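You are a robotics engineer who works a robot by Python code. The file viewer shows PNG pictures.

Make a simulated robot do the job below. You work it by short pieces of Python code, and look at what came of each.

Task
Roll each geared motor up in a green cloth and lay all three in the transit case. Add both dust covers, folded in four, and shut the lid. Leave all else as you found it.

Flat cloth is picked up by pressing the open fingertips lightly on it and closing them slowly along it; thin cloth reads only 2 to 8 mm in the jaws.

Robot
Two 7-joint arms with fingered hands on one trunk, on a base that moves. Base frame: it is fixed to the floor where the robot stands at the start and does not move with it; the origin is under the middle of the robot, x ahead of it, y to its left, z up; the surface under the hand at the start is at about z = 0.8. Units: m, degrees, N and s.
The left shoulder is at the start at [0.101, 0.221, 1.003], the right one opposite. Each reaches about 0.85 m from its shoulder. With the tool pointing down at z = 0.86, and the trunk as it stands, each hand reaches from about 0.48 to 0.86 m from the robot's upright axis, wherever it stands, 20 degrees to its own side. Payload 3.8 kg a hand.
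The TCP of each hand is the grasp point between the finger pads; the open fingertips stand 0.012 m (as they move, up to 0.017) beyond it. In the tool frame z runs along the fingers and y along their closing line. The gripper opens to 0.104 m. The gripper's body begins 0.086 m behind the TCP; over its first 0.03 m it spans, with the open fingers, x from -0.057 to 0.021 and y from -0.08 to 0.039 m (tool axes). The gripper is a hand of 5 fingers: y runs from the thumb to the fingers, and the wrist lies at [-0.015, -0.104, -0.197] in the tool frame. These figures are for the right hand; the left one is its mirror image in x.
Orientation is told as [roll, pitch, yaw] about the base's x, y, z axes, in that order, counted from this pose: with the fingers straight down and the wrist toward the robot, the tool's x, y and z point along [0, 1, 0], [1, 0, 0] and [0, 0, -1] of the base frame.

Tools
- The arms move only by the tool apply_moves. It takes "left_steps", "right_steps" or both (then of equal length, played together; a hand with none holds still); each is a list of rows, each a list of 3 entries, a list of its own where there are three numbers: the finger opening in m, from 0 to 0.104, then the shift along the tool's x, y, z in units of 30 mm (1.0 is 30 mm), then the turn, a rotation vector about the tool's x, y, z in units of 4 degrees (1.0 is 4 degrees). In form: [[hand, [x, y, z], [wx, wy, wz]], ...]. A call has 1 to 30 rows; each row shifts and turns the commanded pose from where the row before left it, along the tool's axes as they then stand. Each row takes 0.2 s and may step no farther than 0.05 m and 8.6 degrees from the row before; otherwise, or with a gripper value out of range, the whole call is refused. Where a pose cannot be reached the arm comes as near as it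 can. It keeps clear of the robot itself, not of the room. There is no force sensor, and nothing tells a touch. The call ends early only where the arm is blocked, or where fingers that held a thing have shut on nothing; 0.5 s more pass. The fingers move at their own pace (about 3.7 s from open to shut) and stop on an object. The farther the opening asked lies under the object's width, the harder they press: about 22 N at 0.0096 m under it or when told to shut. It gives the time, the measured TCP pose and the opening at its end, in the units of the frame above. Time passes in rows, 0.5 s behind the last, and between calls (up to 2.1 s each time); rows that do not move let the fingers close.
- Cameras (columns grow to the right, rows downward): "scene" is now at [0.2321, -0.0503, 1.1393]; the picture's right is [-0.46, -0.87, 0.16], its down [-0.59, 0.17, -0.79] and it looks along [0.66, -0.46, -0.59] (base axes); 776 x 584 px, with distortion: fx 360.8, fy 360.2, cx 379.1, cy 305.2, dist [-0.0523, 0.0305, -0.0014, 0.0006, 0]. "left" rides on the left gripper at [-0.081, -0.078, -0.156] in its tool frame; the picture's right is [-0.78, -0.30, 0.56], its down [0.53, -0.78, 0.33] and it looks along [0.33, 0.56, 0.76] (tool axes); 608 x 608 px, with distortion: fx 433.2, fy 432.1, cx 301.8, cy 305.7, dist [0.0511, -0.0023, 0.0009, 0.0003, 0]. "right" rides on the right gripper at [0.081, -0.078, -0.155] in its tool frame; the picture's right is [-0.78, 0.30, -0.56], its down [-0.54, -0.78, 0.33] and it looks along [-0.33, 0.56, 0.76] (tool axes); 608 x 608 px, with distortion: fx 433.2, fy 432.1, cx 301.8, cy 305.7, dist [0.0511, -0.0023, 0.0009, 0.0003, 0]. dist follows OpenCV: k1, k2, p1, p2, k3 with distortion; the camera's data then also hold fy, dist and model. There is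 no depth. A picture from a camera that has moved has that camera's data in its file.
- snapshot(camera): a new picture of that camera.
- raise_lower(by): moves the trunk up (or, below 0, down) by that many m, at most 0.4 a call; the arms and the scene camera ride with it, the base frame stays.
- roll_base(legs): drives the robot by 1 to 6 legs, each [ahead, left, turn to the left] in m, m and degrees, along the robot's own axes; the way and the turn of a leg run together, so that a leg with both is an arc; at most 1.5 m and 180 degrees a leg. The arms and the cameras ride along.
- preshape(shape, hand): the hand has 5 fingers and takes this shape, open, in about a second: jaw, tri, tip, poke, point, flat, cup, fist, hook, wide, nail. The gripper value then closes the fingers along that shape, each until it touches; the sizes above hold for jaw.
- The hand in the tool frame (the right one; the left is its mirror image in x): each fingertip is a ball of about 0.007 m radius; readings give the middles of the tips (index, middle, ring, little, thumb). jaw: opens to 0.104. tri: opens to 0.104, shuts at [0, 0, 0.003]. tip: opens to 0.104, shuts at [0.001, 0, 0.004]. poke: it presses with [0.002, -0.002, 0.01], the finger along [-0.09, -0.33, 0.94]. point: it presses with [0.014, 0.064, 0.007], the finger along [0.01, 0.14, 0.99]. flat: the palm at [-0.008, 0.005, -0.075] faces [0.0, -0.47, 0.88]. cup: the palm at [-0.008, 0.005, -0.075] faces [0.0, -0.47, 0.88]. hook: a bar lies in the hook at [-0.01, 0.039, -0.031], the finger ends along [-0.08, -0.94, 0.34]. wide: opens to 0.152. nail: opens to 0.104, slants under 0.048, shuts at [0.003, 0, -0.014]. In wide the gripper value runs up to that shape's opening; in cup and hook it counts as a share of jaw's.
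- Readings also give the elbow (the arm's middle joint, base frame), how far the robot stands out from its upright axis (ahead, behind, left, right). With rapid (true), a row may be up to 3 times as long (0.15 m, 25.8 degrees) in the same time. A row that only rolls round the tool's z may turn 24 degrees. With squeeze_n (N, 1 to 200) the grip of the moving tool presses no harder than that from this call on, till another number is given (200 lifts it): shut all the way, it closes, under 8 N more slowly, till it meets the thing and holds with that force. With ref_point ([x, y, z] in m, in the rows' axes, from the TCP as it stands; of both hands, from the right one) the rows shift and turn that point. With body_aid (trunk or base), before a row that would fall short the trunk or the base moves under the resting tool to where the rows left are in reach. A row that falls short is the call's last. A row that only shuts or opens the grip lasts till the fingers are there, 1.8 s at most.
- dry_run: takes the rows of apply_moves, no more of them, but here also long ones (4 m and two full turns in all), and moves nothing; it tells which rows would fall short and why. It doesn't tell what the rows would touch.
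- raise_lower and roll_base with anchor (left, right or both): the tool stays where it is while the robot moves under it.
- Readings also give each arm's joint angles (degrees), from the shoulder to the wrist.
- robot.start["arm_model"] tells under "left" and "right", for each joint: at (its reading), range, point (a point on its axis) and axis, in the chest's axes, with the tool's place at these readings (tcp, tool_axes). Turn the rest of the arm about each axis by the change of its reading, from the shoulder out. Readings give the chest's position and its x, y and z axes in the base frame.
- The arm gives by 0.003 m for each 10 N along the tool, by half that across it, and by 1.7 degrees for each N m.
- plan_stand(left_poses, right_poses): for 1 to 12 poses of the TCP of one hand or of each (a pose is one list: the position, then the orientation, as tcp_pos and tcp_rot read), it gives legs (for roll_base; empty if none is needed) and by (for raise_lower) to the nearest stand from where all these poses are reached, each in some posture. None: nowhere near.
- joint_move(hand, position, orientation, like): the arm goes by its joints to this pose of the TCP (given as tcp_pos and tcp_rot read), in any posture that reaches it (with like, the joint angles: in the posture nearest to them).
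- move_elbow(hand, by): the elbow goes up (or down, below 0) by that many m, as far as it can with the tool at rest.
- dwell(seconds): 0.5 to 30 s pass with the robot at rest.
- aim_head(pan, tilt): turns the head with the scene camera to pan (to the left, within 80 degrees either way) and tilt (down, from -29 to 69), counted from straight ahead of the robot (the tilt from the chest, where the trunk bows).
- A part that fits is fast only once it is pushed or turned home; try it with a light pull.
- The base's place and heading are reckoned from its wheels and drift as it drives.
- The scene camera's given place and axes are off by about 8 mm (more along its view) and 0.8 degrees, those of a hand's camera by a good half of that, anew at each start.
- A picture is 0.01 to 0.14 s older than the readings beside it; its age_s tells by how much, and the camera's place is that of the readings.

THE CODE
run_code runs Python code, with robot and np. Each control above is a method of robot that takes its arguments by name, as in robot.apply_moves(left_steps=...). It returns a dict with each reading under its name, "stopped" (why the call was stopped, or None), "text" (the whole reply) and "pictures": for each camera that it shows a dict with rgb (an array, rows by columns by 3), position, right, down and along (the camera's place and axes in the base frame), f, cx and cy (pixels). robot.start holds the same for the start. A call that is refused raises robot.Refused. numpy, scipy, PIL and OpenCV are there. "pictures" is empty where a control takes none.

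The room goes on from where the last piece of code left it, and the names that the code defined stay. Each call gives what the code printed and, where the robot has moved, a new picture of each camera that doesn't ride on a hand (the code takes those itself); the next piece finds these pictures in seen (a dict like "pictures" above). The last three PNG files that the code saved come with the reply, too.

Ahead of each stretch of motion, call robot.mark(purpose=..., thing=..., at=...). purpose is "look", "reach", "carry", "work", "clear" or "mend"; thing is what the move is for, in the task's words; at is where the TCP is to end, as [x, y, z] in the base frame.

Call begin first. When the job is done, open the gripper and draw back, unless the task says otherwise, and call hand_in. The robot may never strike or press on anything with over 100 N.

Request:
begin()

```text
The code runs in /workdir/runs/start0.
time_s: 0.0
left_tcp_pos: [0.522, 0.0818, 0.9664]
left_tcp_rot: [-0.2, 0.0, 0.2]
left_width: 0.1036
left_shape: jaw
left_fingertips: [[-0.006, 0.0583, 0.0022], [0.0115, 0.0592, 0.0038], [0.0281, 0.0603, 0.0011], [0.0437, 0.0573, -0.0183], [0.0004, -0.0589, 0.0019]]
left_joint angles: [119.6, 42.2, -72.9, 117.0, 72.4, -97.5, 71.1]
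left_elbow: [0.331, 0.3962, 1.0561]
right_tcp_pos: [0.4136, -0.2624, 1.0217]
right_tcp_rot: [-0.3, 0.1, -0.2]
right_width: 0.1036
right_shape: jaw
right_fingertips: [[0.006, 0.0579, 0.0026], [-0.0113, 0.0589, 0.0038], [-0.0281, 0.0594, 0.0003], [-0.0423, 0.0564, -0.0189], [0.0, -0.0594, 0.0015]]
right_joint angles: [35.8, 105.5, 25.7, 132.7, 103.9, -84.2, 47.9]
right_elbow: [0.0999, -0.499, 1.097]
trunk travel left (down, up): [-0.102, 0.355]
robot x, y, heading: [0.0043, 0.0007, 0.0]
stands out: [0.6, 0.32, 0.46, 0.58]
chest position: [0.0638, -0.0002, 1.0157]
chest axes: [[0.9468, 0.0, -0.3219], [0.0, 1.0, 0.0], [0.3219, 0.0, 0.9468]]
head pan, tilt: [-29.2, 20.5]
at 0 s; pictures: scene
```

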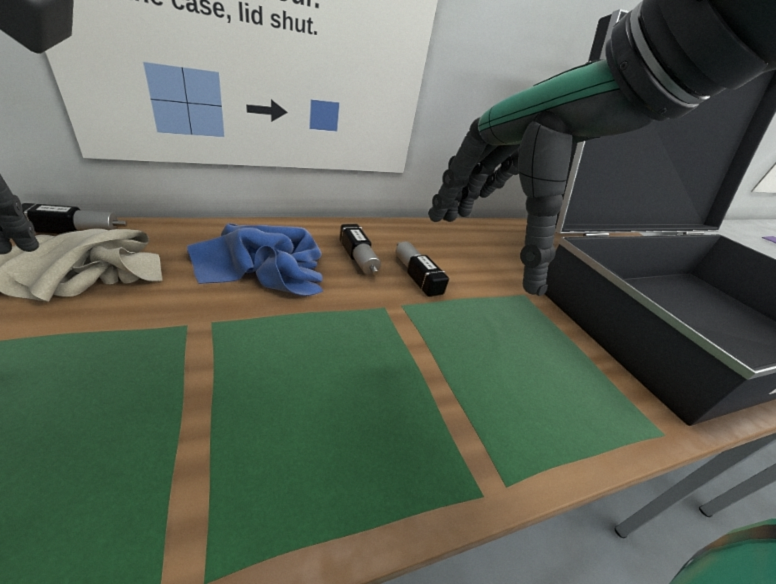

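```python
import numpy as np, cv2
from PIL import Image
print(robot.start.keys())
print(robot.start['text'])
print({k:(v if k!='rgb' else v.shape) for k,v in robot.start['pictures']['scene'].items()})
print(robot.start['arm_model'])
for c in ['left','right']:
    r=robot.snapshot(camera=c)
    p=r['pictures'][c]
    Image.fromarray(p['rgb']).save(f'{c}0.png')
    print({k:(v if k!='rgb' else v.shape) for k,v in p.items()})
```

```text
dict_keys(['stopped', 'text', 'time_s', 'left_tcp_pos', 'left_tcp_rot', 'left_width', 'left_shape', 'left_fingertips', 'left_joint angles', 'left_elbow', 'right_tcp_pos', 'right_tcp_rot', 'right_width', 'right_shape', 'right_fingertips', 'right_joint angles', 'right_elbow', 'trunk travel left (down, up)', 'robot x, y, heading', 'stands out', 'chest position', 'chest axes', 'head pan, tilt', 'pictures', 'arm_model'])
time_s: 0.0
left_tcp_pos: [0.522, 0.0818, 0.9664]
left_tcp_rot: [-0.2, 0.0, 0.2]
left_width: 0.1036
left_shape: jaw
left_fingertips: [[-0.006, 0.0583, 0.0022], [0.0115, 0.0592, 0.0038], [0.0281, 0.0603, 0.0011], [0.0437, 0.0573, -0.0183], [0.0004, -0.0589, 0.0019]]
left_joint angles: [119.6, 42.2, -72.9, 117.0, 72.4, -97.5, 71.1]
left_elbow: [0.331, 0.3962, 1.0561]
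right_tcp_pos: [0.4136, -0.2624, 1.0217]
right_tcp_rot: [-0.3, 0.1, -0.2]
right_width: 0.1036
right_shape: jaw
right_fingertips: [[0.006, 0.0579, 0.0026], [-0.0113, 0.0589, 0.0038], [-0.0281, 0.0594, 0.0003], [-0.0423, 0.0564, -0.0189], [0.0, -0.0594, 0.0015]]
right_joint angles: [35.8, 105.5, 25.7, 132.7, 103.9, -84.2, 47.9]
right_elbow: [0.0999, -0.499, 1.097]
trunk travel left (down, up): [-0.102, 0.355]
robot x, y, heading: [0.0043, 0.0007, 0.0]
stands out: [0.6, 0.32, 0.46, 0.58]
chest position: [0.0638, -0.0002, 1.0157]
chest axes: [[0.9468, 0.0, -0.3219], [0.0, 1.0, 0.0], [0.3219, 0.0, 0.9468]]
head pan, tilt: [-29.2, 20.5]
{'position': array([ 0.2321, -0.0503,  1.1393]), 'right': array([-0.4622, -0.8727,  0.1571]), 'down': array([-0.5908,  0.1709, -0.7885]), 'along': array([ 0.6613, -0.4573, -0.5946]), 'f': 360.8, 'cx': 379.1, 'cy': 305.2, 'fy': 360.2, 'dist': array([-0.0523,  0.0305, -0.0014,  0.0006,  0.    ]), 'model': 'radial', 'age_s': 0.042, 'rgb': (584, 776, 3)}
{'left': {'at': [119.6, 42.18, -72.92, 117.02, 72.37, -97.45, 71.08], 'range': [[-66.0, 170.0], [-23.0, 147.0], [-147.0, 147.0], [2.0, 144.0], [-164.0, 164.0], [-115.0, 115.0], [-172.0, 172.0]], 'point': [[0.0396, 0.1521, 0.0002], [0.0396, 0.2211, 0.0002], [0.0961, 0.28, 0.0322], [0.2399, 0.3963, 0.124], [0.2703, 0.3062, 0.1775], [0.2871, 0.0975, 0.2541], [0.3326, 0.0974, 0.2232]], 'axis': [[0.0, -1.0, 0.0], [-0.4942, 0.0, 0.8693], [-0.6442, -0.6715, -0.3662], [0.6439, -0.2177, -0.7335], [-0.0751, 0.9361, -0.3437], [-0.5307, -0.3293, -0.781], [-0.8274, 0.0013, 0.5617]], 'slides': [False, False, False, False, False, False, False], 'tcp': [0.4496, 0.082, 0.1012], 'tool_axes': [[-0.0019, 1.0, -0.0051], [0.9465, 0.0035, 0.3227], [0.3227, -0.0042, -0.9465]]}, 'right': {'at': [35.83, 105.46, 25.67, 132.66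, 103.86, -84.16, 47.9], 'range': [[-66.0, 170.0], [-23.0, 147.0], [-147.0, 147.0], [2.0, 144.0], [-164.0, 164.0], [-115.0, 115.0], [-172.0, 172.0]], 'point': [[0.0396, -0.152, 0.0002], [0.0396, -0.2211, 0.0002], [0.0259, -0.3055, 0.0191], [0.0084, -0.4991, 0.0889], [0.0634, -0.4403, 0.1625], [0.1667, -0.2757, 0.2719], [0.2122, -0.2761, 0.2409]], 'axis': [[0.0, -1.0, 0.0], [-0.8106, 0.0, -0.5856], [-0.1561, -0.9638, 0.2161], [-0.8598, 0.2403, 0.4505], [0.4633, 0.738, 0.4906], [0.4143, -0.6697, 0.6163], [0.8265, -0.0068, -0.563]], 'slides': [False, False, False, False, False, False, False], 'tcp': [0.3291, -0.2622, 0.1186], 'tool_axes': [[0.0051, 1.0, -0.0046], [0.947, -0.0034, 0.3212], [0.3212, -0.006, -0.947]]}}
{'position': array([0.4456, 0.0014, 1.1221]), 'right': array([-0.2937, -0.7787, -0.5543]), 'down': array([-0.7783,  0.5315, -0.3342]), 'along': array([ 0.5549,  0.3333, -0.7622]), 'f': 433.2, 'cx': 301.8, 'cy': 305.7, 'fy': 432.1, 'dist': array([ 0.0511, -0.0023,  0.0009,  0.0003,  0.    ]), 'model': 'radial', 'age_s': 0.04, 'rgb': (608, 608, 3)}
{'position': array([ 0.3369, -0.1797,  1.1764]), 'right': array([ 0.2936, -0.7748,  0.5599]), 'down': array([-0.7793, -0.5332, -0.3291]), 'along': array([ 0.5535, -0.3397, -0.7604]), 'f': 433.2, 'cx': 301.8, 'cy': 305.7, 'fy': 432.1, 'dist': array([ 0.0511, -0.0023,  0.0009,  0.0003,  0.    ]), 'model': 'radial', 'age_s': 0.041, 'rgb': (608, 608, 3)}
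at 0 s; pictures: left0.png, right0.png
```

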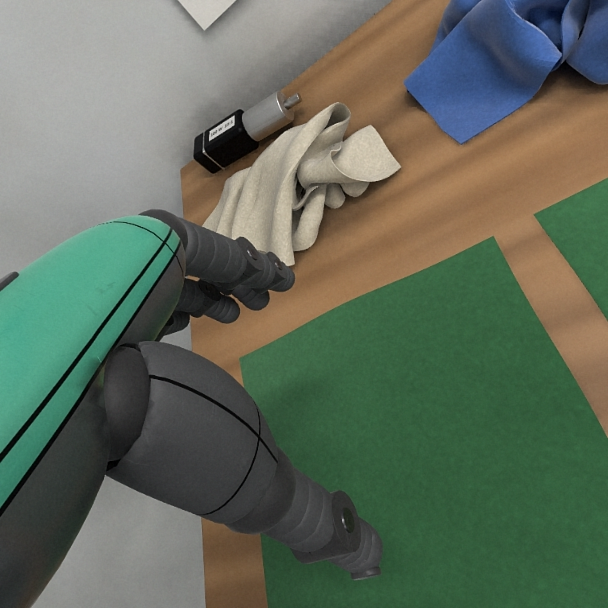

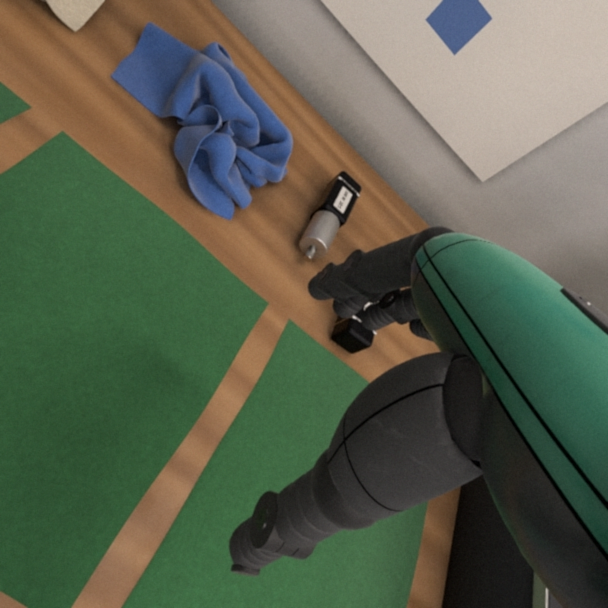

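```python
pics={}
pics['s0']=robot.start['pictures']['scene']
def save(p,name): Image.fromarray(p['rgb']).save(name+'.png'); pics[name]=p
def snap(cam,name):
    r=robot.snapshot(camera=cam); p=r['pictures'][cam]; save(p,name); return p
robot.mark(purpose='look',thing='bench and poster',at=[0.522,0.082,0.966])
r=robot.aim_head(pan=-15,tilt=-8); print(r['pictures'].keys()); snap('scene','s1')
r=robot.aim_head(pan=20,tilt=25); snap('scene','s2')
r=robot.aim_head(pan=-60,tilt=15); snap('scene','s3')
print(r['text'])
```

```text
dict_keys([])
time_s: 4.7
left_tcp_pos: [0.5219, 0.0818, 0.9664]
left_tcp_rot: [-0.2, 0.0, 0.2]
left_width: 0.1036
left_shape: jaw
left_fingertips: [[-0.006, 0.0583, 0.0022], [0.0115, 0.0592, 0.0038], [0.0281, 0.0603, 0.0011], [0.0437, 0.0573, -0.0183], [0.0004, -0.0589, 0.0019]]
left_joint angles: [119.6, 42.2, -72.9, 117.0, 72.4, -97.5, 71.1]
left_elbow: [0.331, 0.3962, 1.0561]
right_tcp_pos: [0.4136, -0.2624, 1.0217]
right_tcp_rot: [-0.3, 0.1, -0.2]
right_width: 0.1036
right_shape: jaw
right_fingertips: [[0.006, 0.0579, 0.0026], [-0.0113, 0.0589, 0.0038], [-0.0281, 0.0594, 0.0003], [-0.0423, 0.0564, -0.0189], [0.0, -0.0594, 0.0015]]
right_joint angles: [35.8, 105.5, 25.7, 132.7, 103.9, -84.2, 47.9]
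right_elbow: [0.0999, -0.499, 1.097]
trunk travel left (down, up): [-0.102, 0.355]
robot x, y, heading: [0.0043, 0.0007, 0.0]
stands out: [0.6, 0.32, 0.46, 0.58]
chest position: [0.0638, -0.0002, 1.0157]
chest axes: [[0.9468, 0.0001, -0.3219], [0.0, 1.0, 0.0], [0.3219, 0.0, 0.9468]]
head pan, tilt: [-59.9, 15.0]
at 5 s; pictures: scene, s1.png, s2.png, s3.png
```

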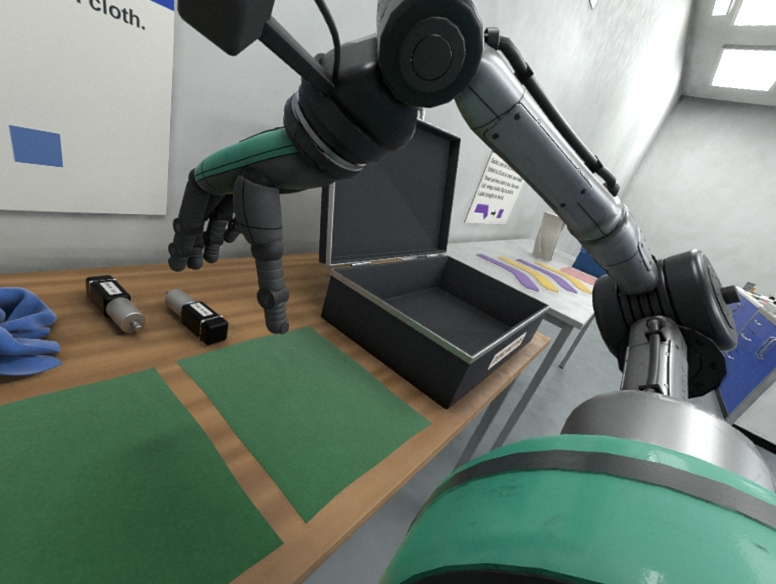

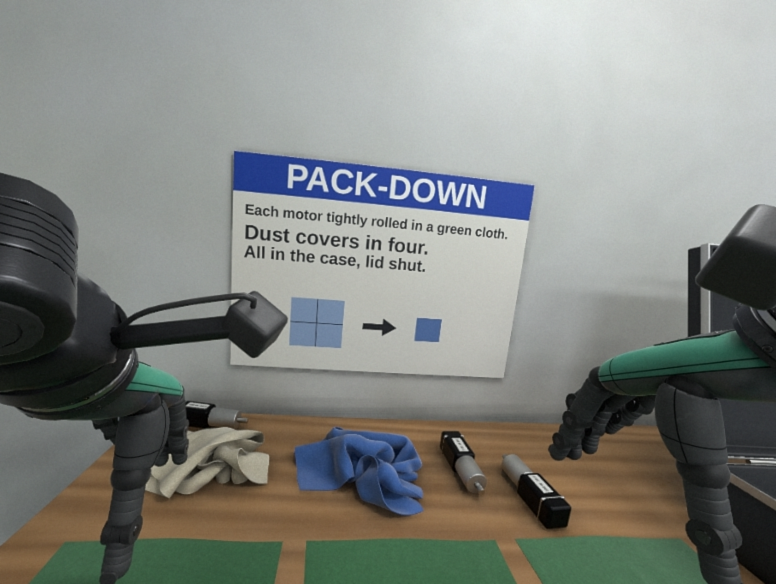

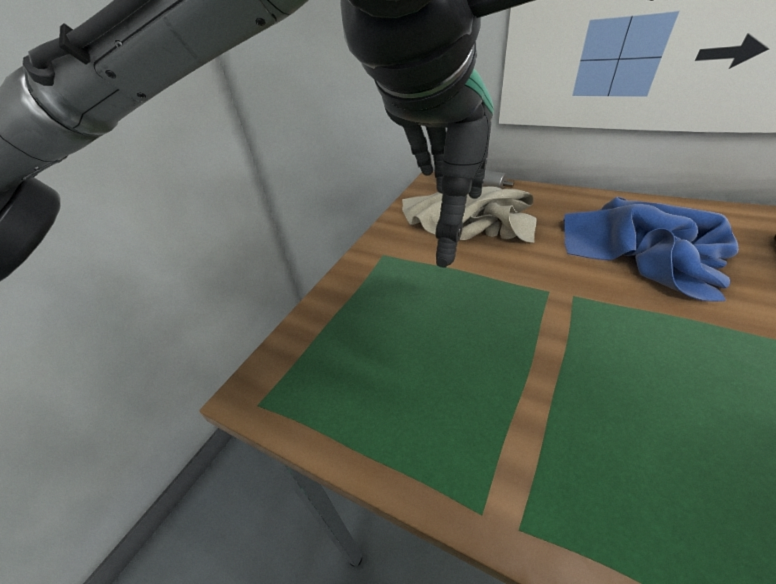

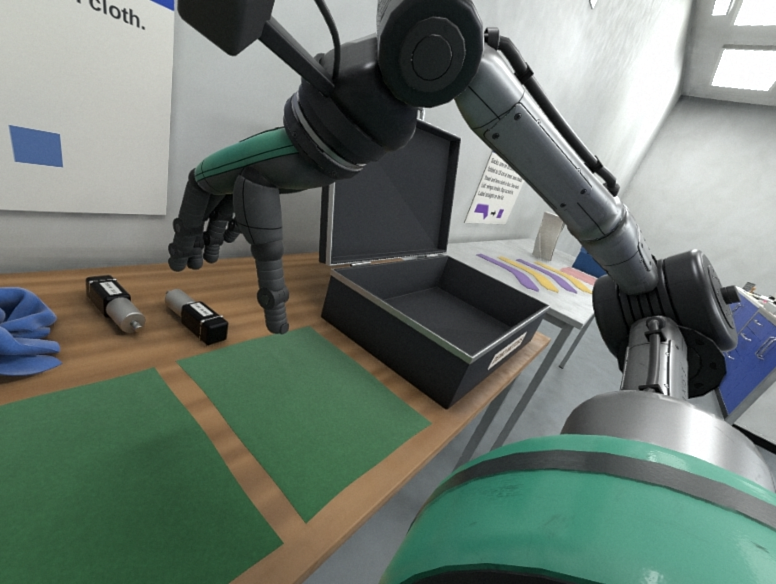

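```python
def Kd(p):
    return np.array([[p['f'],0,p['cx']],[0,p.get('fy',p['f']),p['cy']],[0,0,1.]]), np.array(p['dist'],float)
def Rc(p):
    R=np.array([p['right'],p['down'],p['along']],float).T
    U,_,Vt=np.linalg.svd(R); return U@Vt
def ray(p,uv):
    K,d=Kd(p); n=cv2.undistortPoints(np.array(uv,float).reshape(-1,1,2),K,d).reshape(-1,2)
    v=np.c_[n,np.ones(len(n))]@Rc(p).T
    return v/np.linalg.norm(v,axis=1,keepdims=True)
def onz(p,uv,z):
    v=ray(p,uv); o=np.array(p['position']); t=(z-o[2])/v[:,2]; out=o+v*t[:,None]
    return out[0] if np.ndim(uv)==1 else out
def proj(p,X):
    X=np.array(X,float); c=(X.reshape(-1,3)-p['position'])@Rc(p)
    K,d=Kd(p); x=c[:,0]/c[:,2]; y=c[:,1]/c[:,2]; r2=x*x+y*y
    k=1+d[0]*r2+d[1]*r2*r2+d[4]*r2**3
    xd=x*k+2*d[2]*x*y+d[3]*(r2+2*x*x); yd=y*k+d[2]*(r2+2*y*y)+2*d[3]*x*y
    uv=np.c_[K[0,0]*xd+K[0,2],K[1,1]*yd+K[1,2]]; uv[(c[:,2]<0.01)|(r2>3)]=-1e4
    return uv[0] if X.ndim==1 else uv
def tri(obs):
    A=np.zeros((3,3)); b=np.zeros(3)
    for p,uv in obs:
        v=ray(p,uv)[0]; M=np.eye(3)-np.outer(v,v); A+=M; b+=M@p['position']
    X=np.linalg.solve(A,b)
    return X.round(4),[np.round(proj(p,X)-uv,1) for p,uv in obs]
def ortho(p,z,x0=0.25,x1=1.0,y0=-0.95,y1=0.45,res=0.001,name=None,grid=0.05):
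    # up = +x, left = +y
    xs=np.arange(x1,x0,-res); ys=np.arange(y1,y0,-res)
    Y,X=np.meshgrid(ys,xs); P=np.c_[X.ravel(),Y.ravel(),np.full(X.size,z)]
    uv=proj(p,P).astype(np.float32)
    im=cv2.remap(p['rgb'],uv[:,0].reshape(X.shape),uv[:,1].reshape(X.shape),cv2.INTER_CUBIC)
    if grid:
        ov=im.copy()
        for x in np.arange(np.ceil(x0/grid)*grid,x1,grid):
            r=int(round((x1-x)/res)); cv2.line(ov,(0,r),(im.shape[1],r),(255,255,0),1)
        for y in np.arange(np.ceil(y0/grid)*grid,y1,grid):
            c=int(round((y1-y)/res)); cv2.line(ov,(c,0),(c,im.shape[0]),(255,255,0),1)
        im=cv2.addWeighted(im,0.75,ov,0.25,0)
        for x in np.arange(np.ceil(x0/grid)*grid,x1,grid):
            r=int(round((x1-x)/res)); cv2.putText(im,f'{x:.2f}',(2,r+4),0,0.4,(255,255,0),1)
        for y in np.arange(np.ceil(y0/grid)*grid,y1,grid):
            c=int(round((y1-y)/res)); cv2.putText(im,f'{y:.2f}',(c-16,12),0,0.4,(255,255,0),1)
    if name: Image.fromarray(im).save(name+'.png')
    return im
def crop(p,u0,v0,u1,v1,s=3,name='crop'):
    im=p['rgb'][v0:v1,u0:u1]; im=cv2.resize(im,None,fx=s,fy=s,interpolation=cv2.INTER_CUBIC)
    st=20 if s>=3 else 50
    for u in range((u0//st+1)*st,u1,st):
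        cv2.line(im,(int((u-u0+.5)*s),0),(int((u-u0+.5)*s),6),(255,255,0),1); cv2.putText(im,str(u),(int((u-u0)*s)-10,18),0,0.35,(255,255,0),1)
    for v in range((v0//st+1)*st,v1,st):
        cv2.line(im,(0,int((v-v0+.5)*s)),(6,int((v-v0+.5)*s)),(255,255,0),1); cv2.putText(im,str(v),(8,int((v-v0+.5)*s)+4),0,0.35,(255,255,0),1)
    if name: Image.fromarray(im).save(name+'.png')
    return im
L0=snap('left','left0'); R0=snap('right','right0'); s0=pics['s0']; s1=pics['s1']; s2=pics['s2']; s3=pics['s3']
print(tri([(s0,(187,325)),(L0,(494,237)),(R0,(31,107)),(s2,(548,291))]))
print(tri([(s0,(212,322)),(L0,(534,214)),(R0,(62,132)),(s2,(573,296))]))
print(tri([(s0,(386,309)),(R0,(268,305)),(s3,(155,368))]))
print(tri([(s0,(402,306)),(R0,(289,320)),(s3,(176,361))]))
print(tri([(L0,(240,358)),(s2,(383,256))]))
ortho(s0,0.8,name='o0',res=0.00125);ortho(s2,0.8,name='o2',res=0.00125);ortho(s3,0.8,name='o3',res=0.00125)
```

```text
(array([ 0.6273, -0.0321,  0.8063]), [array([-5.7,  5.4]), array([ 3.8, -2.1]), array([ 2.5, -8.7]), array([5.1, 2.1])])
(array([ 0.6253, -0.0617,  0.8055]), [array([-5.3,  5.3]), array([ 4.5, -1. ]), array([ 3.6, -8.2]), array([5.1, 1.7])])
(array([ 0.5701, -0.302 ,  0.826 ]), [array([ 2.9, -0.8]), array([ 1.2, -0.5]), array([-3.8,  2.6])])
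(array([ 0.5692, -0.3295,  0.8259]), [array([ 3. , -0.6]), array([ 1.2, -0.7]), array([-3.6,  2.4])])
(array([0.6551, 0.2112, 0.8176]), [array([ 3.6, -0.2]), array([-1.6, -1.6])])
at 5 s; pictures: o0.png, o2.png, o3.png
```

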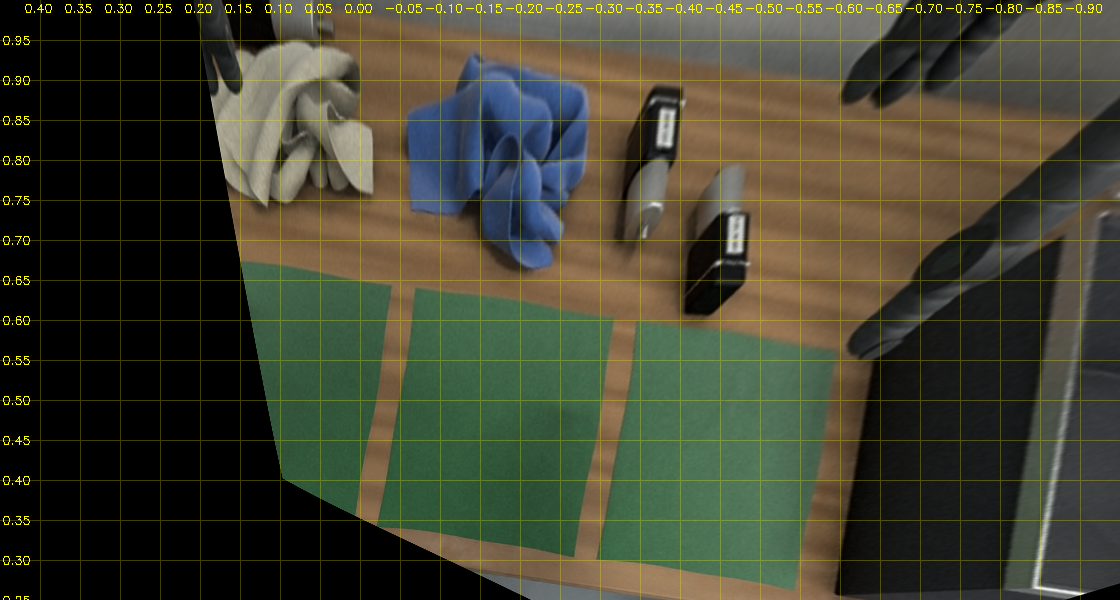

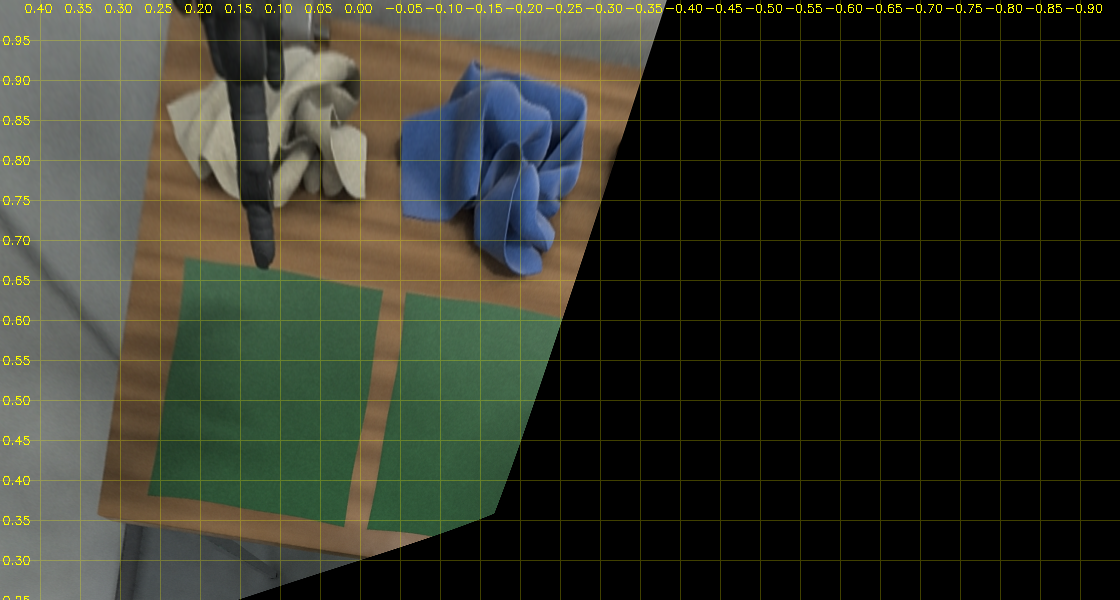

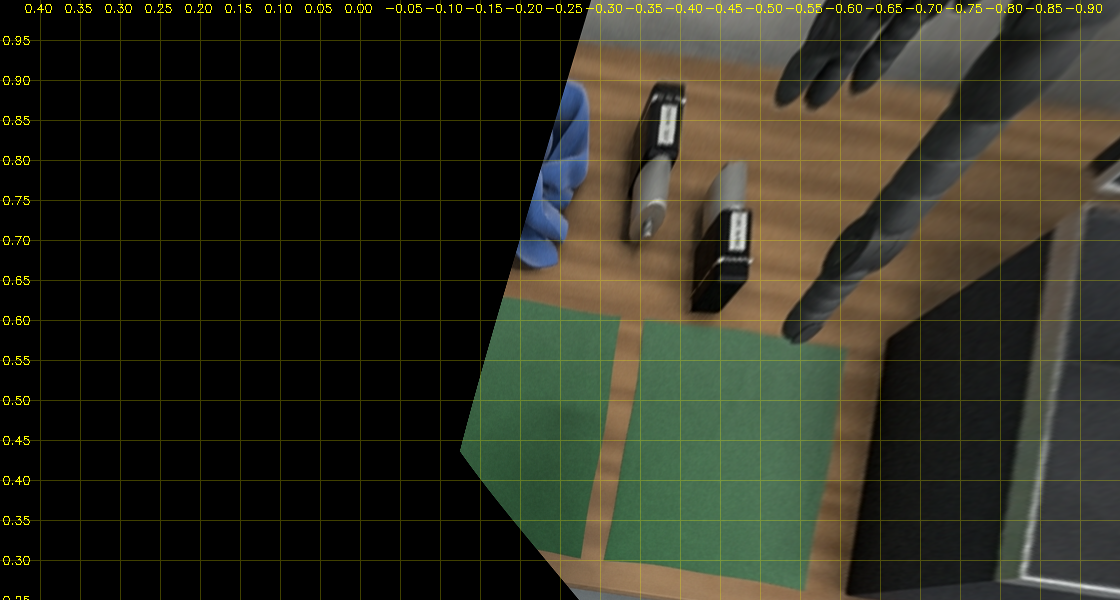

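```python
print('wall floor',onz(s2,[(95,583),(228,432)],0.0), 'leg',onz(s2,(357,565),0.0))
print('legs right',onz(s0,[(622,535),(706,516)],0.0))
crop(s0,320,200,480,330,6,'c1'); crop(L0,170,70,330,200,6,'c2'); crop(R0,250,150,410,370,4,'c3')
```

```text
wall floor [[0.12419045 0.96023113 0.        ]
 [0.61153951 0.87056697 0.        ]] leg [0.38410616 0.28006098 0.        ]
legs right [[ 0.18238134 -1.12601673  0.        ]
 [ 0.08512699 -1.48530286  0.        ]]
at 5 s; pictures: c1.png, c2.png, c3.png
```

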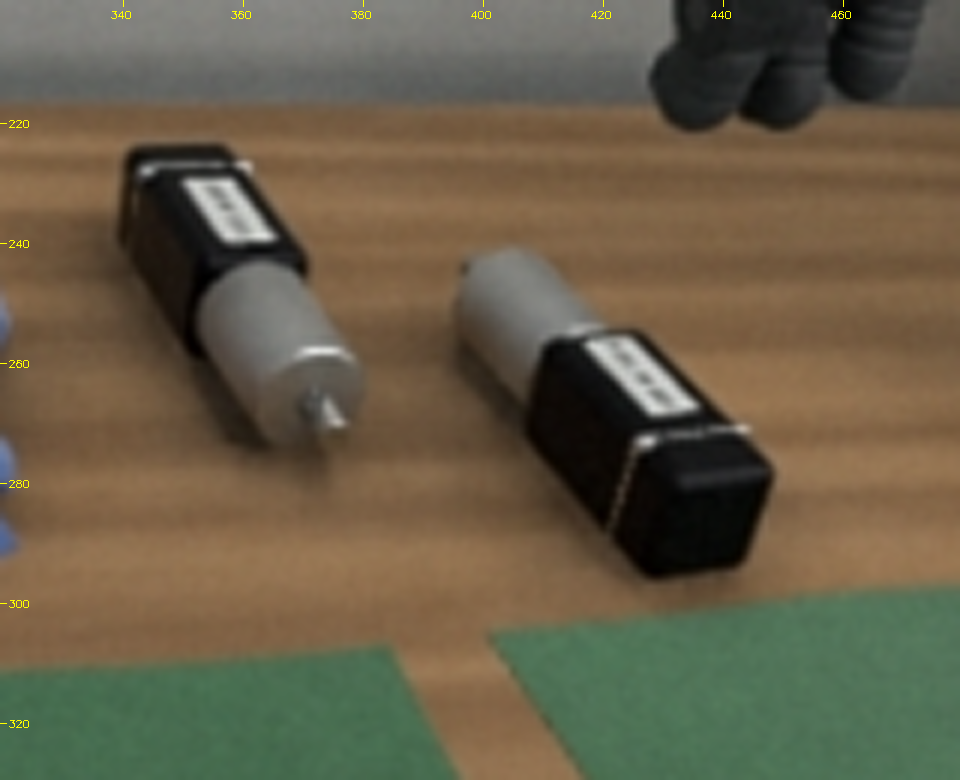

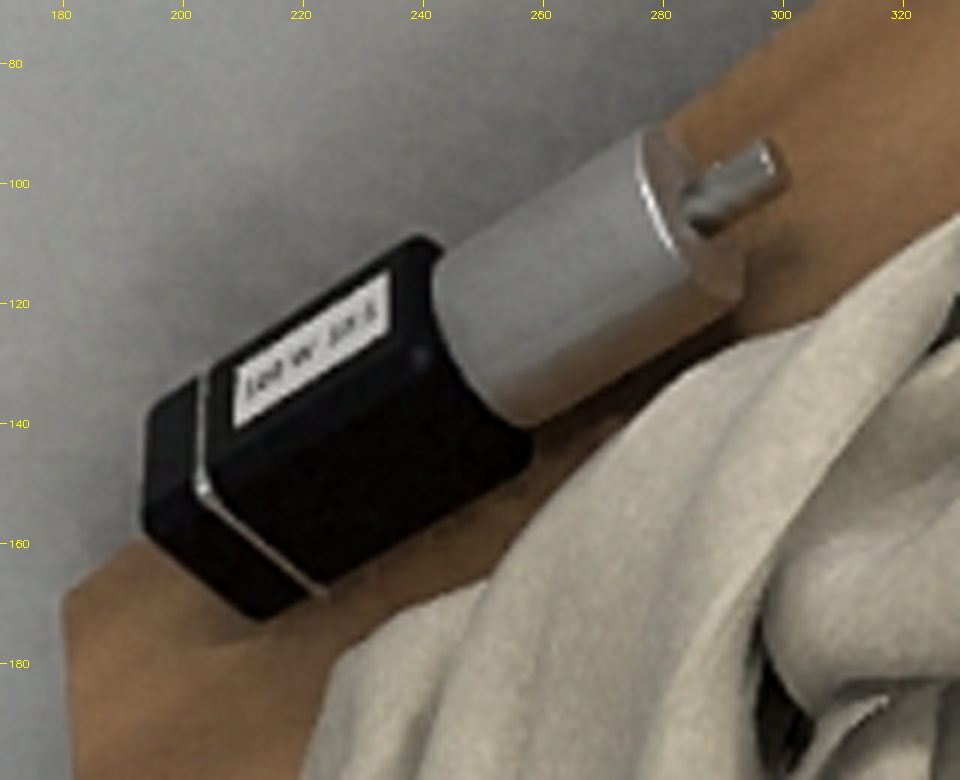

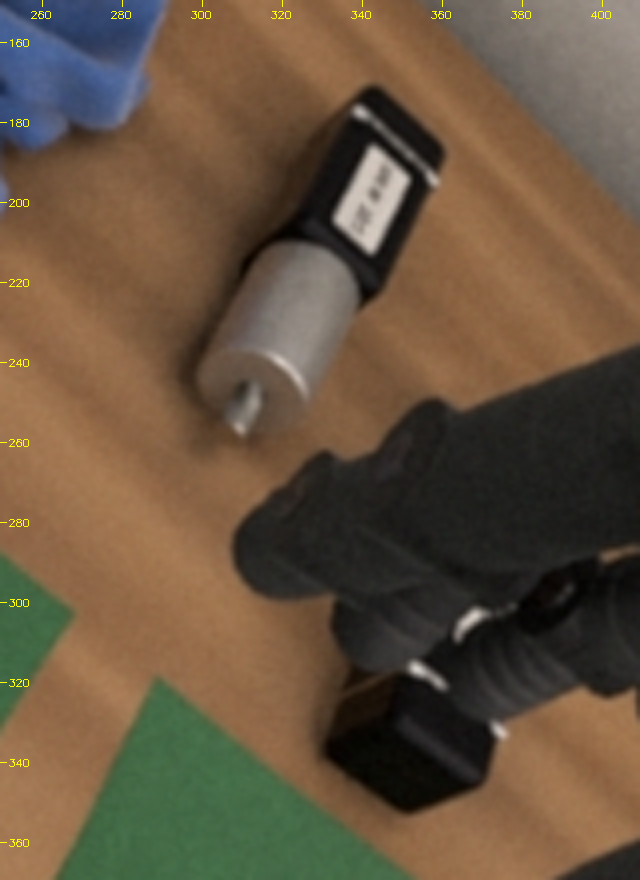

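```python
from scipy.optimize import least_squares
from scipy.spatial.transform import Rotation as Rot
def greenness(p):
    f=p['rgb'].astype(np.float32); return (f[...,1]-f[...,0])/(f.sum(-1)+10)
def refine(p,uv,w=6):
    g=greenness(p); g=cv2.GaussianBlur(g,(0,0),0.7)
    c=np.array([[uv]],np.float32)
    cv2.cornerSubPix(g,c,(w,w),(-1,-1),(3,40,0.01)); return c[0,0].astype(float)
# cloth corners: A left cloth, B middle, C right; fl, fr, nl, nr
obs={'Afl':[('left0',(240,358)),('s2',(383,256)),('s1',(63,541))],
'Afr':[('s0',(187,325)),('left0',(494,237)),('right0',(31,107)),('s2',(548,291)),('s1',(282,541))],
'Bfl':[('s0',(212,322)),('left0',(534,214)),('right0',(62,132)),('s2',(573,296)),('s1',(306,541))],
'Bfr':[('s0',(386,309)),('right0',(268,303)),('s3',(155,368)),('s1',(495,540))],
'Cfl':[('s0',(402,306)),('right0',(289,319)),('s3',(176,361)),('s1',(515,538))],
'Cfr':[('s0',(526,295)),('s3',(311,326))],
'Cnr':[('s0',(665,435)),('s3',(431,424))],
'Cnl':[('s0',(506,487)),('s3',(305,522))],
'Bnr':[('s0',(483,496)),('s3',(283,544))],
'Bnl':[('s2',(520,529))],'Anr':[('s2',(483,514))],'Anl':[('s2',(258,405))]}
obs={k:[(n,refine(pics[n],uv)) for n,uv in v] for k,v in obs.items()}
for k,v in obs.items(): print(k,[(n,u.round(1)) for n,u in v])
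def TR(rot):
    R0_=np.array([[0,1,0],[1,0,0],[0,0,-1.]]).T
    return Rot.from_euler('xyz',rot,degrees=True).as_matrix()@R0_
st=robot.start
tips={h:np.array(st[h+'_tcp_pos'])+np.array(st[h+'_fingertips'])@TR(st[h+'_tcp_rot']).T for h in ['left','right']}
def mark(p,X,name,box=None,s=3,r=0.007):
    im=cv2.resize(p['rgb'],None,fx=s,fy=s,interpolation=cv2.INTER_CUBIC)
    for x in np.array(X).reshape(-1,3):
        uv=proj(p,x); d=(x-p['position'])@p['along']
        cv2.circle(im,(int((uv[0]+.5)*s),int((uv[1]+.5)*s)),max(1,int(r*p['f']/max(d,.01)*s)),(255,0,0),1)
    if box: im=im[box[1]*s:box[3]*s,box[0]*s:box[2]*s]
    Image.fromarray(im).save(name+'.png')
mark(s0,tips['right'],'m0',(400,130,600,320),4); mark(L0,tips['left'],'m1',(140,220,420,600),2); mark(R0,tips['right'],'m2',(200,220,480,600),2)
```

```text
Afl [('left0', array([238.6, 358. ])), ('s2', array([382.4, 254.8])), ('s1', array([ 64.7, 541.4]))]
Afr [('s0', array([186.6, 325.2])), ('left0', array([492.7, 235.8])), ('right0', array([ 30.5, 106.8])), ('s2', array([548.6, 291.5])), ('s1', array([281.7, 541.6]))]
Bfl [('s0', array([211.3, 322.1])), ('left0', array([533.4, 214.1])), ('right0', array([ 62.2, 130.9])), ('s2', array([572.9, 296. ])), ('s1', array([306.3, 540.6]))]
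Bfr [('s0', array([384.2, 307. ])), ('right0', array([268. , 302.7])), ('s3', array([153.5, 366.7])), ('s1', array([494.5, 539.5]))]
Cfl [('s0', array([401.1, 305.2])), ('right0', array([289. , 318.9])), ('s3', array([175.6, 360.5])), ('s1', array([514.9, 538.7]))]
Cfr [('s0', array([525.1, 294.4])), ('s3', array([309.1, 325.6]))]
Cnr [('s0', array([664.7, 434.9])), ('s3', array([431.5, 423.1]))]
Cnl [('s0', array([506.1, 486.6])), ('s3', array([305.5, 522.5]))]
Bnr [('s0', array([482.8, 496.1])), ('s3', array([282.8, 542.8]))]
Bnl [('s2', array([518.7, 529.5]))]
Anr [('s2', array([481.3, 514.5]))]
Anl [('s2', array([257.3, 405.1]))]
at 5 s; pictures: m0.png, m1.png, m2.png
```

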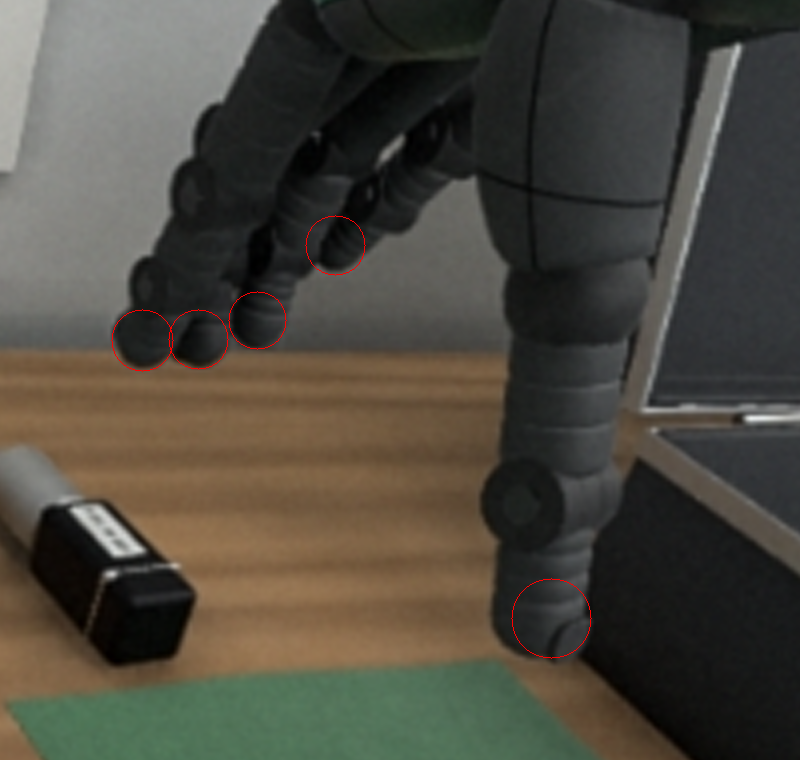

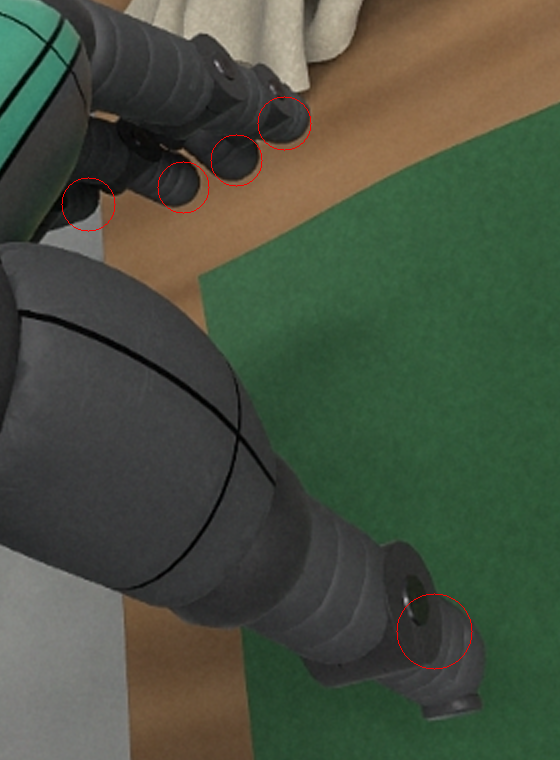

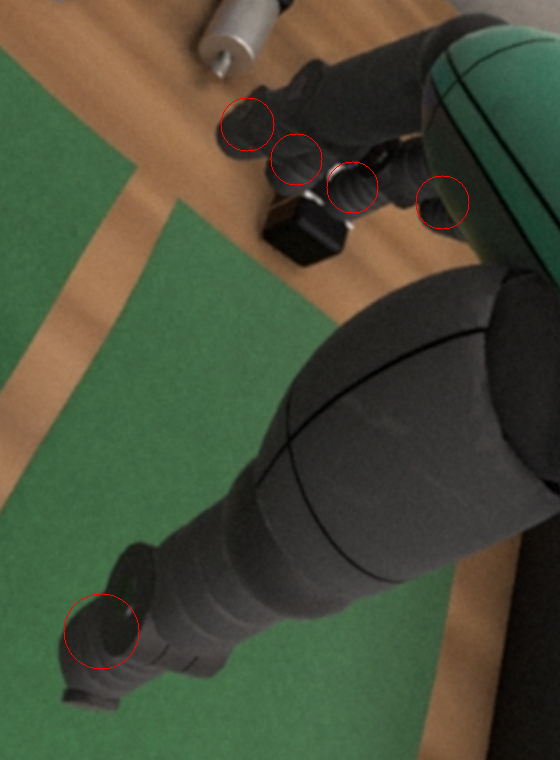

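```python
camof={'s0':'scene','s1':'scene','s2':'scene','s3':'scene','left0':'left','right0':'right'}
CAL={c:np.zeros(6) for c in ['scene','left','right']}
def corr(p,c6):
    R=Rc(p); q=dict(p); q['position']=np.array(p['position'])+R@c6[:3]
    R2=R@Rot.from_rotvec(c6[3:]).as_matrix(); q['right'],q['down'],q['along']=R2.T; return q
known=[('s0',tips['right'][0],(435.4,214.4)),('s0',tips['right'][1],(449.3,214.3)),('s0',tips['right'][2],(464,209.6)),('s0',tips['right'][4],(535.5,283.5)),
('left0',tips['left'][0],(281.3,278.8)),('left0',tips['left'][1],(257.8,298.8)),('left0',tips['left'][2],(228.3,311.8)),
('right0',tips['right'][0],(321.3,286.3)),('right0',tips['right'][1],(345.3,303.8))]
keys=list(obs); names=['s0','s1','s2','s3','left0','right0']
def unpack(x):
    cal={c:x[6*i:6*i+6] for i,c in enumerate(['scene','left','right'])}
    z=x[18]; P={k:np.r_[x[19+2*i:21+2*i],z] for i,k in enumerate(keys)}
    e=x[19+2*len(keys):].reshape(-1,3)
    return cal,z,P,e
def res(x):
    cal,z,P,e=unpack(x); r=[]
    pc={n:corr(pics[n],cal[camof[n]]) for n in names}
    for n,i in (('left0',0),('right0',1)): pc[n]['position']=pc[n]['position']+e[i]
    for k in keys:
        for n,uv in obs[k]: r+=list((proj(pc[n],P[k])-uv)/0.8)
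    for n,X,uv in known:
        XX=X+(e[0] if n=='left0' else e[1]); r+=list((proj(pc[n],XX)-uv)/2.0)
    r+=list(cal['scene'][:3]/[.005,.005,.008])+list(cal['scene'][3:]/np.radians(.6))
    for c in ['left','right']: r+=list(cal[c][:3]/.003)+list(cal[c][3:]/np.radians(.4))
    r+=list(e.ravel()/.002)
    return np.array(r)
x0=np.r_[np.zeros(18),0.81,np.concatenate([onz(pics[obs[k][0][0]],obs[k][0][1],0.81)[:2] for k in keys]),np.zeros(6)]
sol=least_squares(res,x0,loss='soft_l1',x_scale=0.01); cal,z,P,e=unpack(sol.x)
print('z',z,'sd',np.sqrt(np.linalg.inv(sol.jac.T@sol.jac)[18,18]),'cost',sol.cost)
for c in cal: print(c,cal[c][:3].round(4),np.degrees(cal[c][3:]).round(2))
print(e.round(4))
for k in keys: print(k,P[k].round(4))
for c in 'ABC': print(c,[round(np.linalg.norm(P[c+a]-P[c+b]),4) for a,b in (('fl','fr'),('nl','nr'),('fl','nl'),('fr','nr'))])
d=P['Afl']-P['Cfr']; print(np.degrees(np.arctan2(d[0],d[1]))); d=P['Anl']-P['Cnr']; print(np.degrees(np.arctan2(d[0],d[1])))
print(np.round(sol.fun,1))
```

```text
z 0.8067320816844418 sd 0.004335973025212242 cost 8.922160270743756
scene [ 0.0009  0.001  -0.0126] [-0.37 -0.48 -0.54]
left [-0.0008  0.001   0.0044] [0.09 0.28 0.06]
right [ 0.0012 -0.0005 -0.0019] [ 0.53 -0.1   0.66]
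[[ 0.0004 -0.0013 -0.0029]
 [-0.0008  0.001   0.0008]]
Afl [0.663  0.2183 0.8067]
Afr [ 0.6265 -0.0285  0.8067]
Bfl [ 0.6241 -0.058   0.8067]
Bfr [ 0.5892 -0.3042  0.8067]
Cfl [ 0.5862 -0.3336  0.8067]
Cfr [ 0.5508 -0.5814  0.8067]
Cnr [ 0.2561 -0.5346  0.8067]
Cnl [ 0.2919 -0.2886  0.8067]
Bnr [ 0.2944 -0.2594  0.8067]
Bnl [ 0.3299 -0.0129  0.8067]
Anr [0.3322 0.0164 0.8067]
Anl [0.3684 0.2616 0.8067]
A [np.float64(0.2495), np.float64(0.2479), np.float64(0.2978), np.float64(0.2978)]
B [np.float64(0.2487), np.float64(0.2491), np.float64(0.2977), np.float64(0.2982)]
C [np.float64(0.2503), np.float64(0.2486), np.float64(0.2977), np.float64(0.2983)]
7.991695831573794
8.026945338142896
[ 0.6 -0.4  0.   0.  -0.7 -0.2  0.   0.3 -0.2  0.3  0.  -0.2  0.4  0.1
  0.4 -0.2 -0.3  0.4  0.1 -0.1 -0.  -0.1  0.4  0.1 -0.2 -0.2  0.1  0.3
  0.1 -0.   0.   0.3 -0.1 -0.3  0.2  0.1 -0.2  0.1  0.   0.1  0.  -0.5
 -0.5  0.2  0.5 -0.2 -0.   0.   0.  -0.   0.1 -0.1 -0.   0.1  0.3 -0.
 -0.3  0.   0.   0.   0.   0.   0.   0.   0.3  0.   0.2 -0.1  0.   0.1
 -1.4 -0.4 -0.2  0.4 -0.7 -0.3  0.3  0.1  0.   0.3  0.2  0.1  0.2  0.2
 -1.6 -0.6 -0.8 -0.9 -0.3  0.3  1.5  0.2  0.7  0.1  0.4 -0.2 -0.6  1.3
 -0.3  1.7  0.2 -0.6 -1.5 -0.4  0.5  0.4]
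at 5 s; pictures: none, as the robot has not moved
```

```python
CAL={k:v.copy() for k,v in cal.items()}
ZT=0.804
TH=np.radians(-8.0)
RB=np.array([[np.cos(TH),-np.sin(TH),0],[np.sin(TH),np.cos(TH),0],[0,0,1]])  # bench axes in base frame
OB=np.zeros(3)
def toB(X): return (np.array(X)-OB)@RB
def fromB(X): return np.array(X)@RB.T+OB
def bench(p,cam):
    q=corr(p,CAL[cam]); q['position']=toB(q['position'])
    for k in ('right','down','along'): q[k]=q[k]@RB
    return q
B={n:bench(pics[n],camof[n]) for n in names}
ortho(B['s0'],ZT,name='o0',res=0.00125)
crop(s3,300,100,560,420,3,'c1')
crop(s0,520,0,776,440,2,'c2')
print('table', onz(B['s2'],[(200,411),(421,173),(500,574)],ZT), onz(B['s3'],[(551,338),(240,575)],ZT), onz(B['s0'],[(440,217),(200,218)],ZT))
```

```text
table [[0.29532834 0.36898782 0.804     ]
 [0.93580493 0.37198218 0.804     ]
 [0.29393823 0.03863603 0.804     ]] [[ 0.29970947 -1.12814375  0.804     ]
 [ 0.33002655 -0.17336891  0.804     ]] [[ 0.95640468 -0.48887384  0.804     ]
 [ 0.94800648  0.05414935  0.804     ]]
at 5 s; pictures: o0.png, c1.png, c2.png
```

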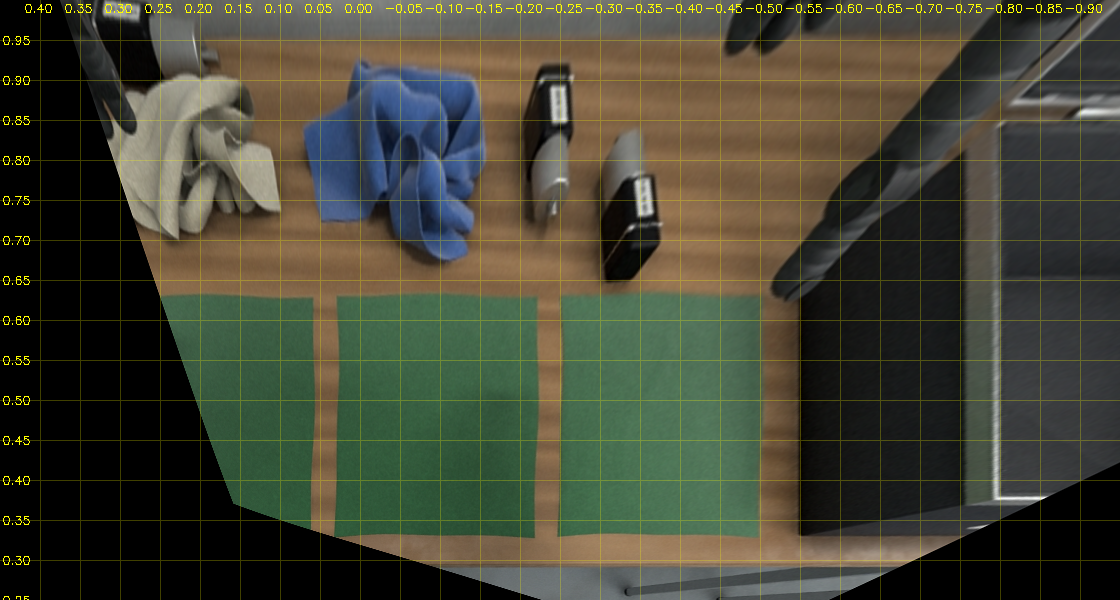

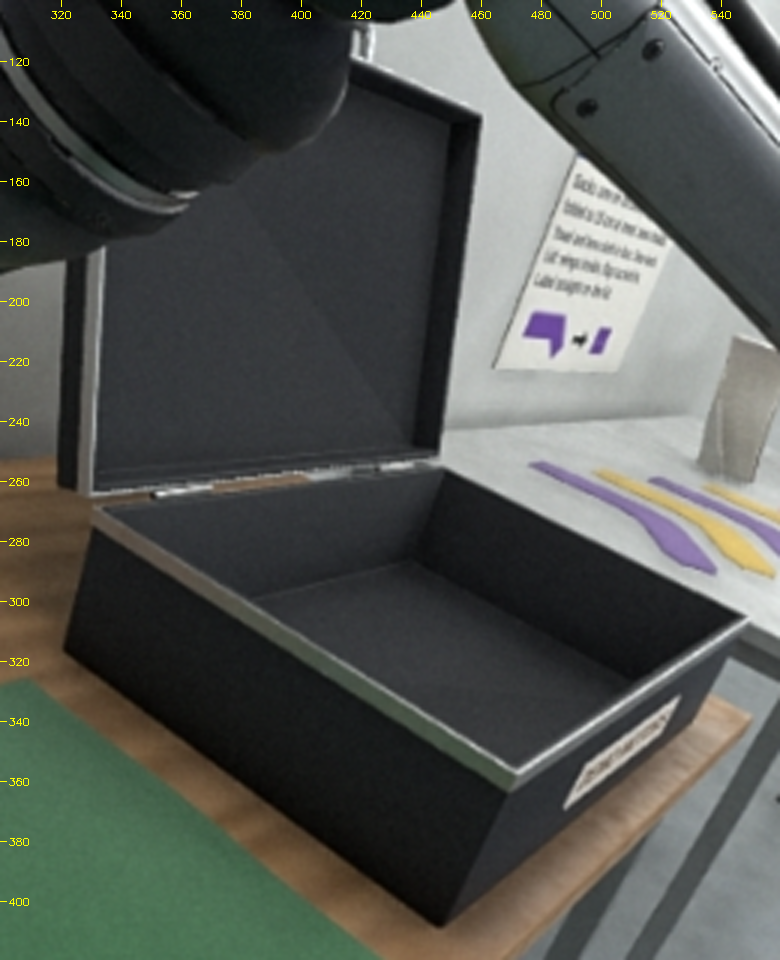

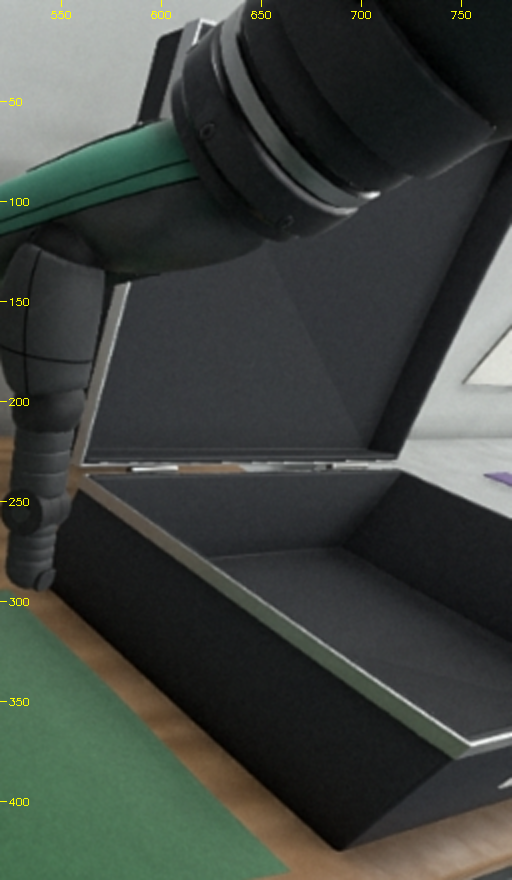

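```python
b3=B['s3']
nl=onz(b3,(446.5,408),ZT); fl=onz(b3,(321,317),ZT); print('case bottom nl,fl',nl,fl, 'nr', onz(b3,(530,340),ZT))
def onplane(p,uv,ax,val):
    v=ray(p,uv)[0]; o=p['position']; return o+v*(val-o[ax])/v[ax]
tnl=onplane(b3,(471,357),1,nl[1]); print('top nl',tnl, 'top fl',onplane(b3,(331,268.5),1,nl[1]))
print('top',onz(b3,[(471,357),(331,268.5),(447,255),(549,305)],tnl[2]))
print('floor',onz(b3,[(438,286)],ZT+0.008))
print('lid left edge',onplane(B['s0'],(620,10),1,nl[1]),onplane(B['s0'],(599,18),1,nl[1]),onplane(b3,(330,264),1,nl[1]),onplane(b3,(319,262),1,nl[1]))
print('lid right top',onplane(b3,(460,138),1,onz(b3,(549,305),tnl[2])[1]))
# motors
b0=B['s0']; bR=B['right0']; bL=B['left0']
print('M1 label far-left',tri([(b0,(350,229.3)),(bR,(342,185.5))]),'near right',tri([(b0,(365.5,239.3)),(bR,(342,212.5))]))
print('M1 shaft tip',tri([(b0,(375.5,269.5)),(bR,(309,256))]))
print('M2 rear bottom',onz(b0,[(427,295.5),(444,294)],ZT),onz(bR,[(331,337),(351,352.5)],ZT))
print('M3 bottom', onz(bL,[(213,173),(257,148)],ZT))
def motor_pts(c,yaw,a=0.04,Lb=0.085,Lg=0.05,Ls=0.02,rg=0.018):
    # c: rear-face centre (x,y); yaw: direction toward the shaft
    u=np.array([np.cos(yaw),np.sin(yaw),0]); v=np.array([-u[1],u[0],0]); w=np.array([0,0,1.]); o=np.array([c[0],c[1],ZT+a/2])
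    segs=[]
    sq=[(-1,-1),(1,-1),(1,1),(-1,1)]
    for i in range(4):
        p=v*sq[i][0]*a/2+w*sq[i][1]*a/2; q=v*sq[(i+1)%4][0]*a/2+w*sq[(i+1)%4][1]*a/2
        segs+=[(o+p,o+q),(o+p+u*Lb,o+q+u*Lb),(o+p,o+p+u*Lb)]
    for t in np.arange(16)*np.pi/8:
        f=lambda t:o+u*(Lb+Lg)+rg*(v*np.cos(t)+w*np.sin(t)); segs.append((f(t),f(t+np.pi/8)))
    segs.append((o+u*(Lb+Lg),o+u*(Lb+Lg+Ls)))
    return segs
def draw(p,segs,name,box=None,s=4,col=(255,0,0)):
    im=cv2.resize(p['rgb'],None,fx=s,fy=s,interpolation=cv2.INTER_CUBIC)
    for a,b in segs:
        uv=proj(p,np.linspace(a,b,6))
        if (uv<-9e3).any(): continue
        cv2.polylines(im,[((uv+.5)*s).astype(np.int32)],False,col,1)
    if box: im=im[box[1]*s:box[3]*s,box[0]*s:box[2]*s]
    Image.fromarray(im).save(name+'.png')
segs=motor_pts((0.859,-0.228),np.radians(180))+motor_pts((0.645,-0.322),np.radians(0))
draw(b0,segs,'d0',(320,200,480,330),6); draw(bR,segs,'d1',(250,150,410,370),4)
```

```text
case bottom nl,fl [ 0.33279984 -0.55240772  0.804     ] [ 0.64643755 -0.54778321  0.804     ] nr [ 0.33386275 -1.02986363  0.804     ]
top nl [ 0.33316469 -0.55240772  0.90921697] top fl [ 0.65651949 -0.55240772  0.90974896]
top [[ 0.33316469 -0.55240772  0.90921697]
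 [ 0.6574645  -0.55345054  0.90921697]
 [ 0.65928395 -1.04216818  0.90921697]
 [ 0.33594164 -1.04369373  0.90921697]]
floor [[ 0.6448736  -1.03180189  0.812     ]]
lid left edge [ 0.74422236 -0.55240772  1.22731459] [ 0.77637933 -0.55240772  1.21796398] [ 0.66199665 -0.55240772  0.91702294] [ 0.69243765 -0.55240772  0.90770112]
lid right top [ 0.75276784 -1.04369373  1.22712815]
M1 label far-left (array([ 0.8081, -0.2096,  0.8475]), [array([0.1, 0.1]), array([-0. , -0.3])]) near right (array([ 0.7705, -0.2278,  0.8471]), [array([-0., -0.]), array([0. , 0.1])])
M1 shaft tip (array([ 0.696 , -0.2249,  0.8307]), [array([0.3, 0.2]), array([-0.1, -0.5])])
M2 rear bottom [[ 0.64991274 -0.30665594  0.804     ]
 [ 0.65027887 -0.34015608  0.804     ]] [[ 0.64824383 -0.30564546  0.804     ]
 [ 0.64998981 -0.33763222  0.804     ]]
M3 bottom [[0.90016762 0.31841137 0.804     ]
 [0.88767028 0.24569172 0.804     ]]
at 5 s; pictures: d0.png, d1.png
```

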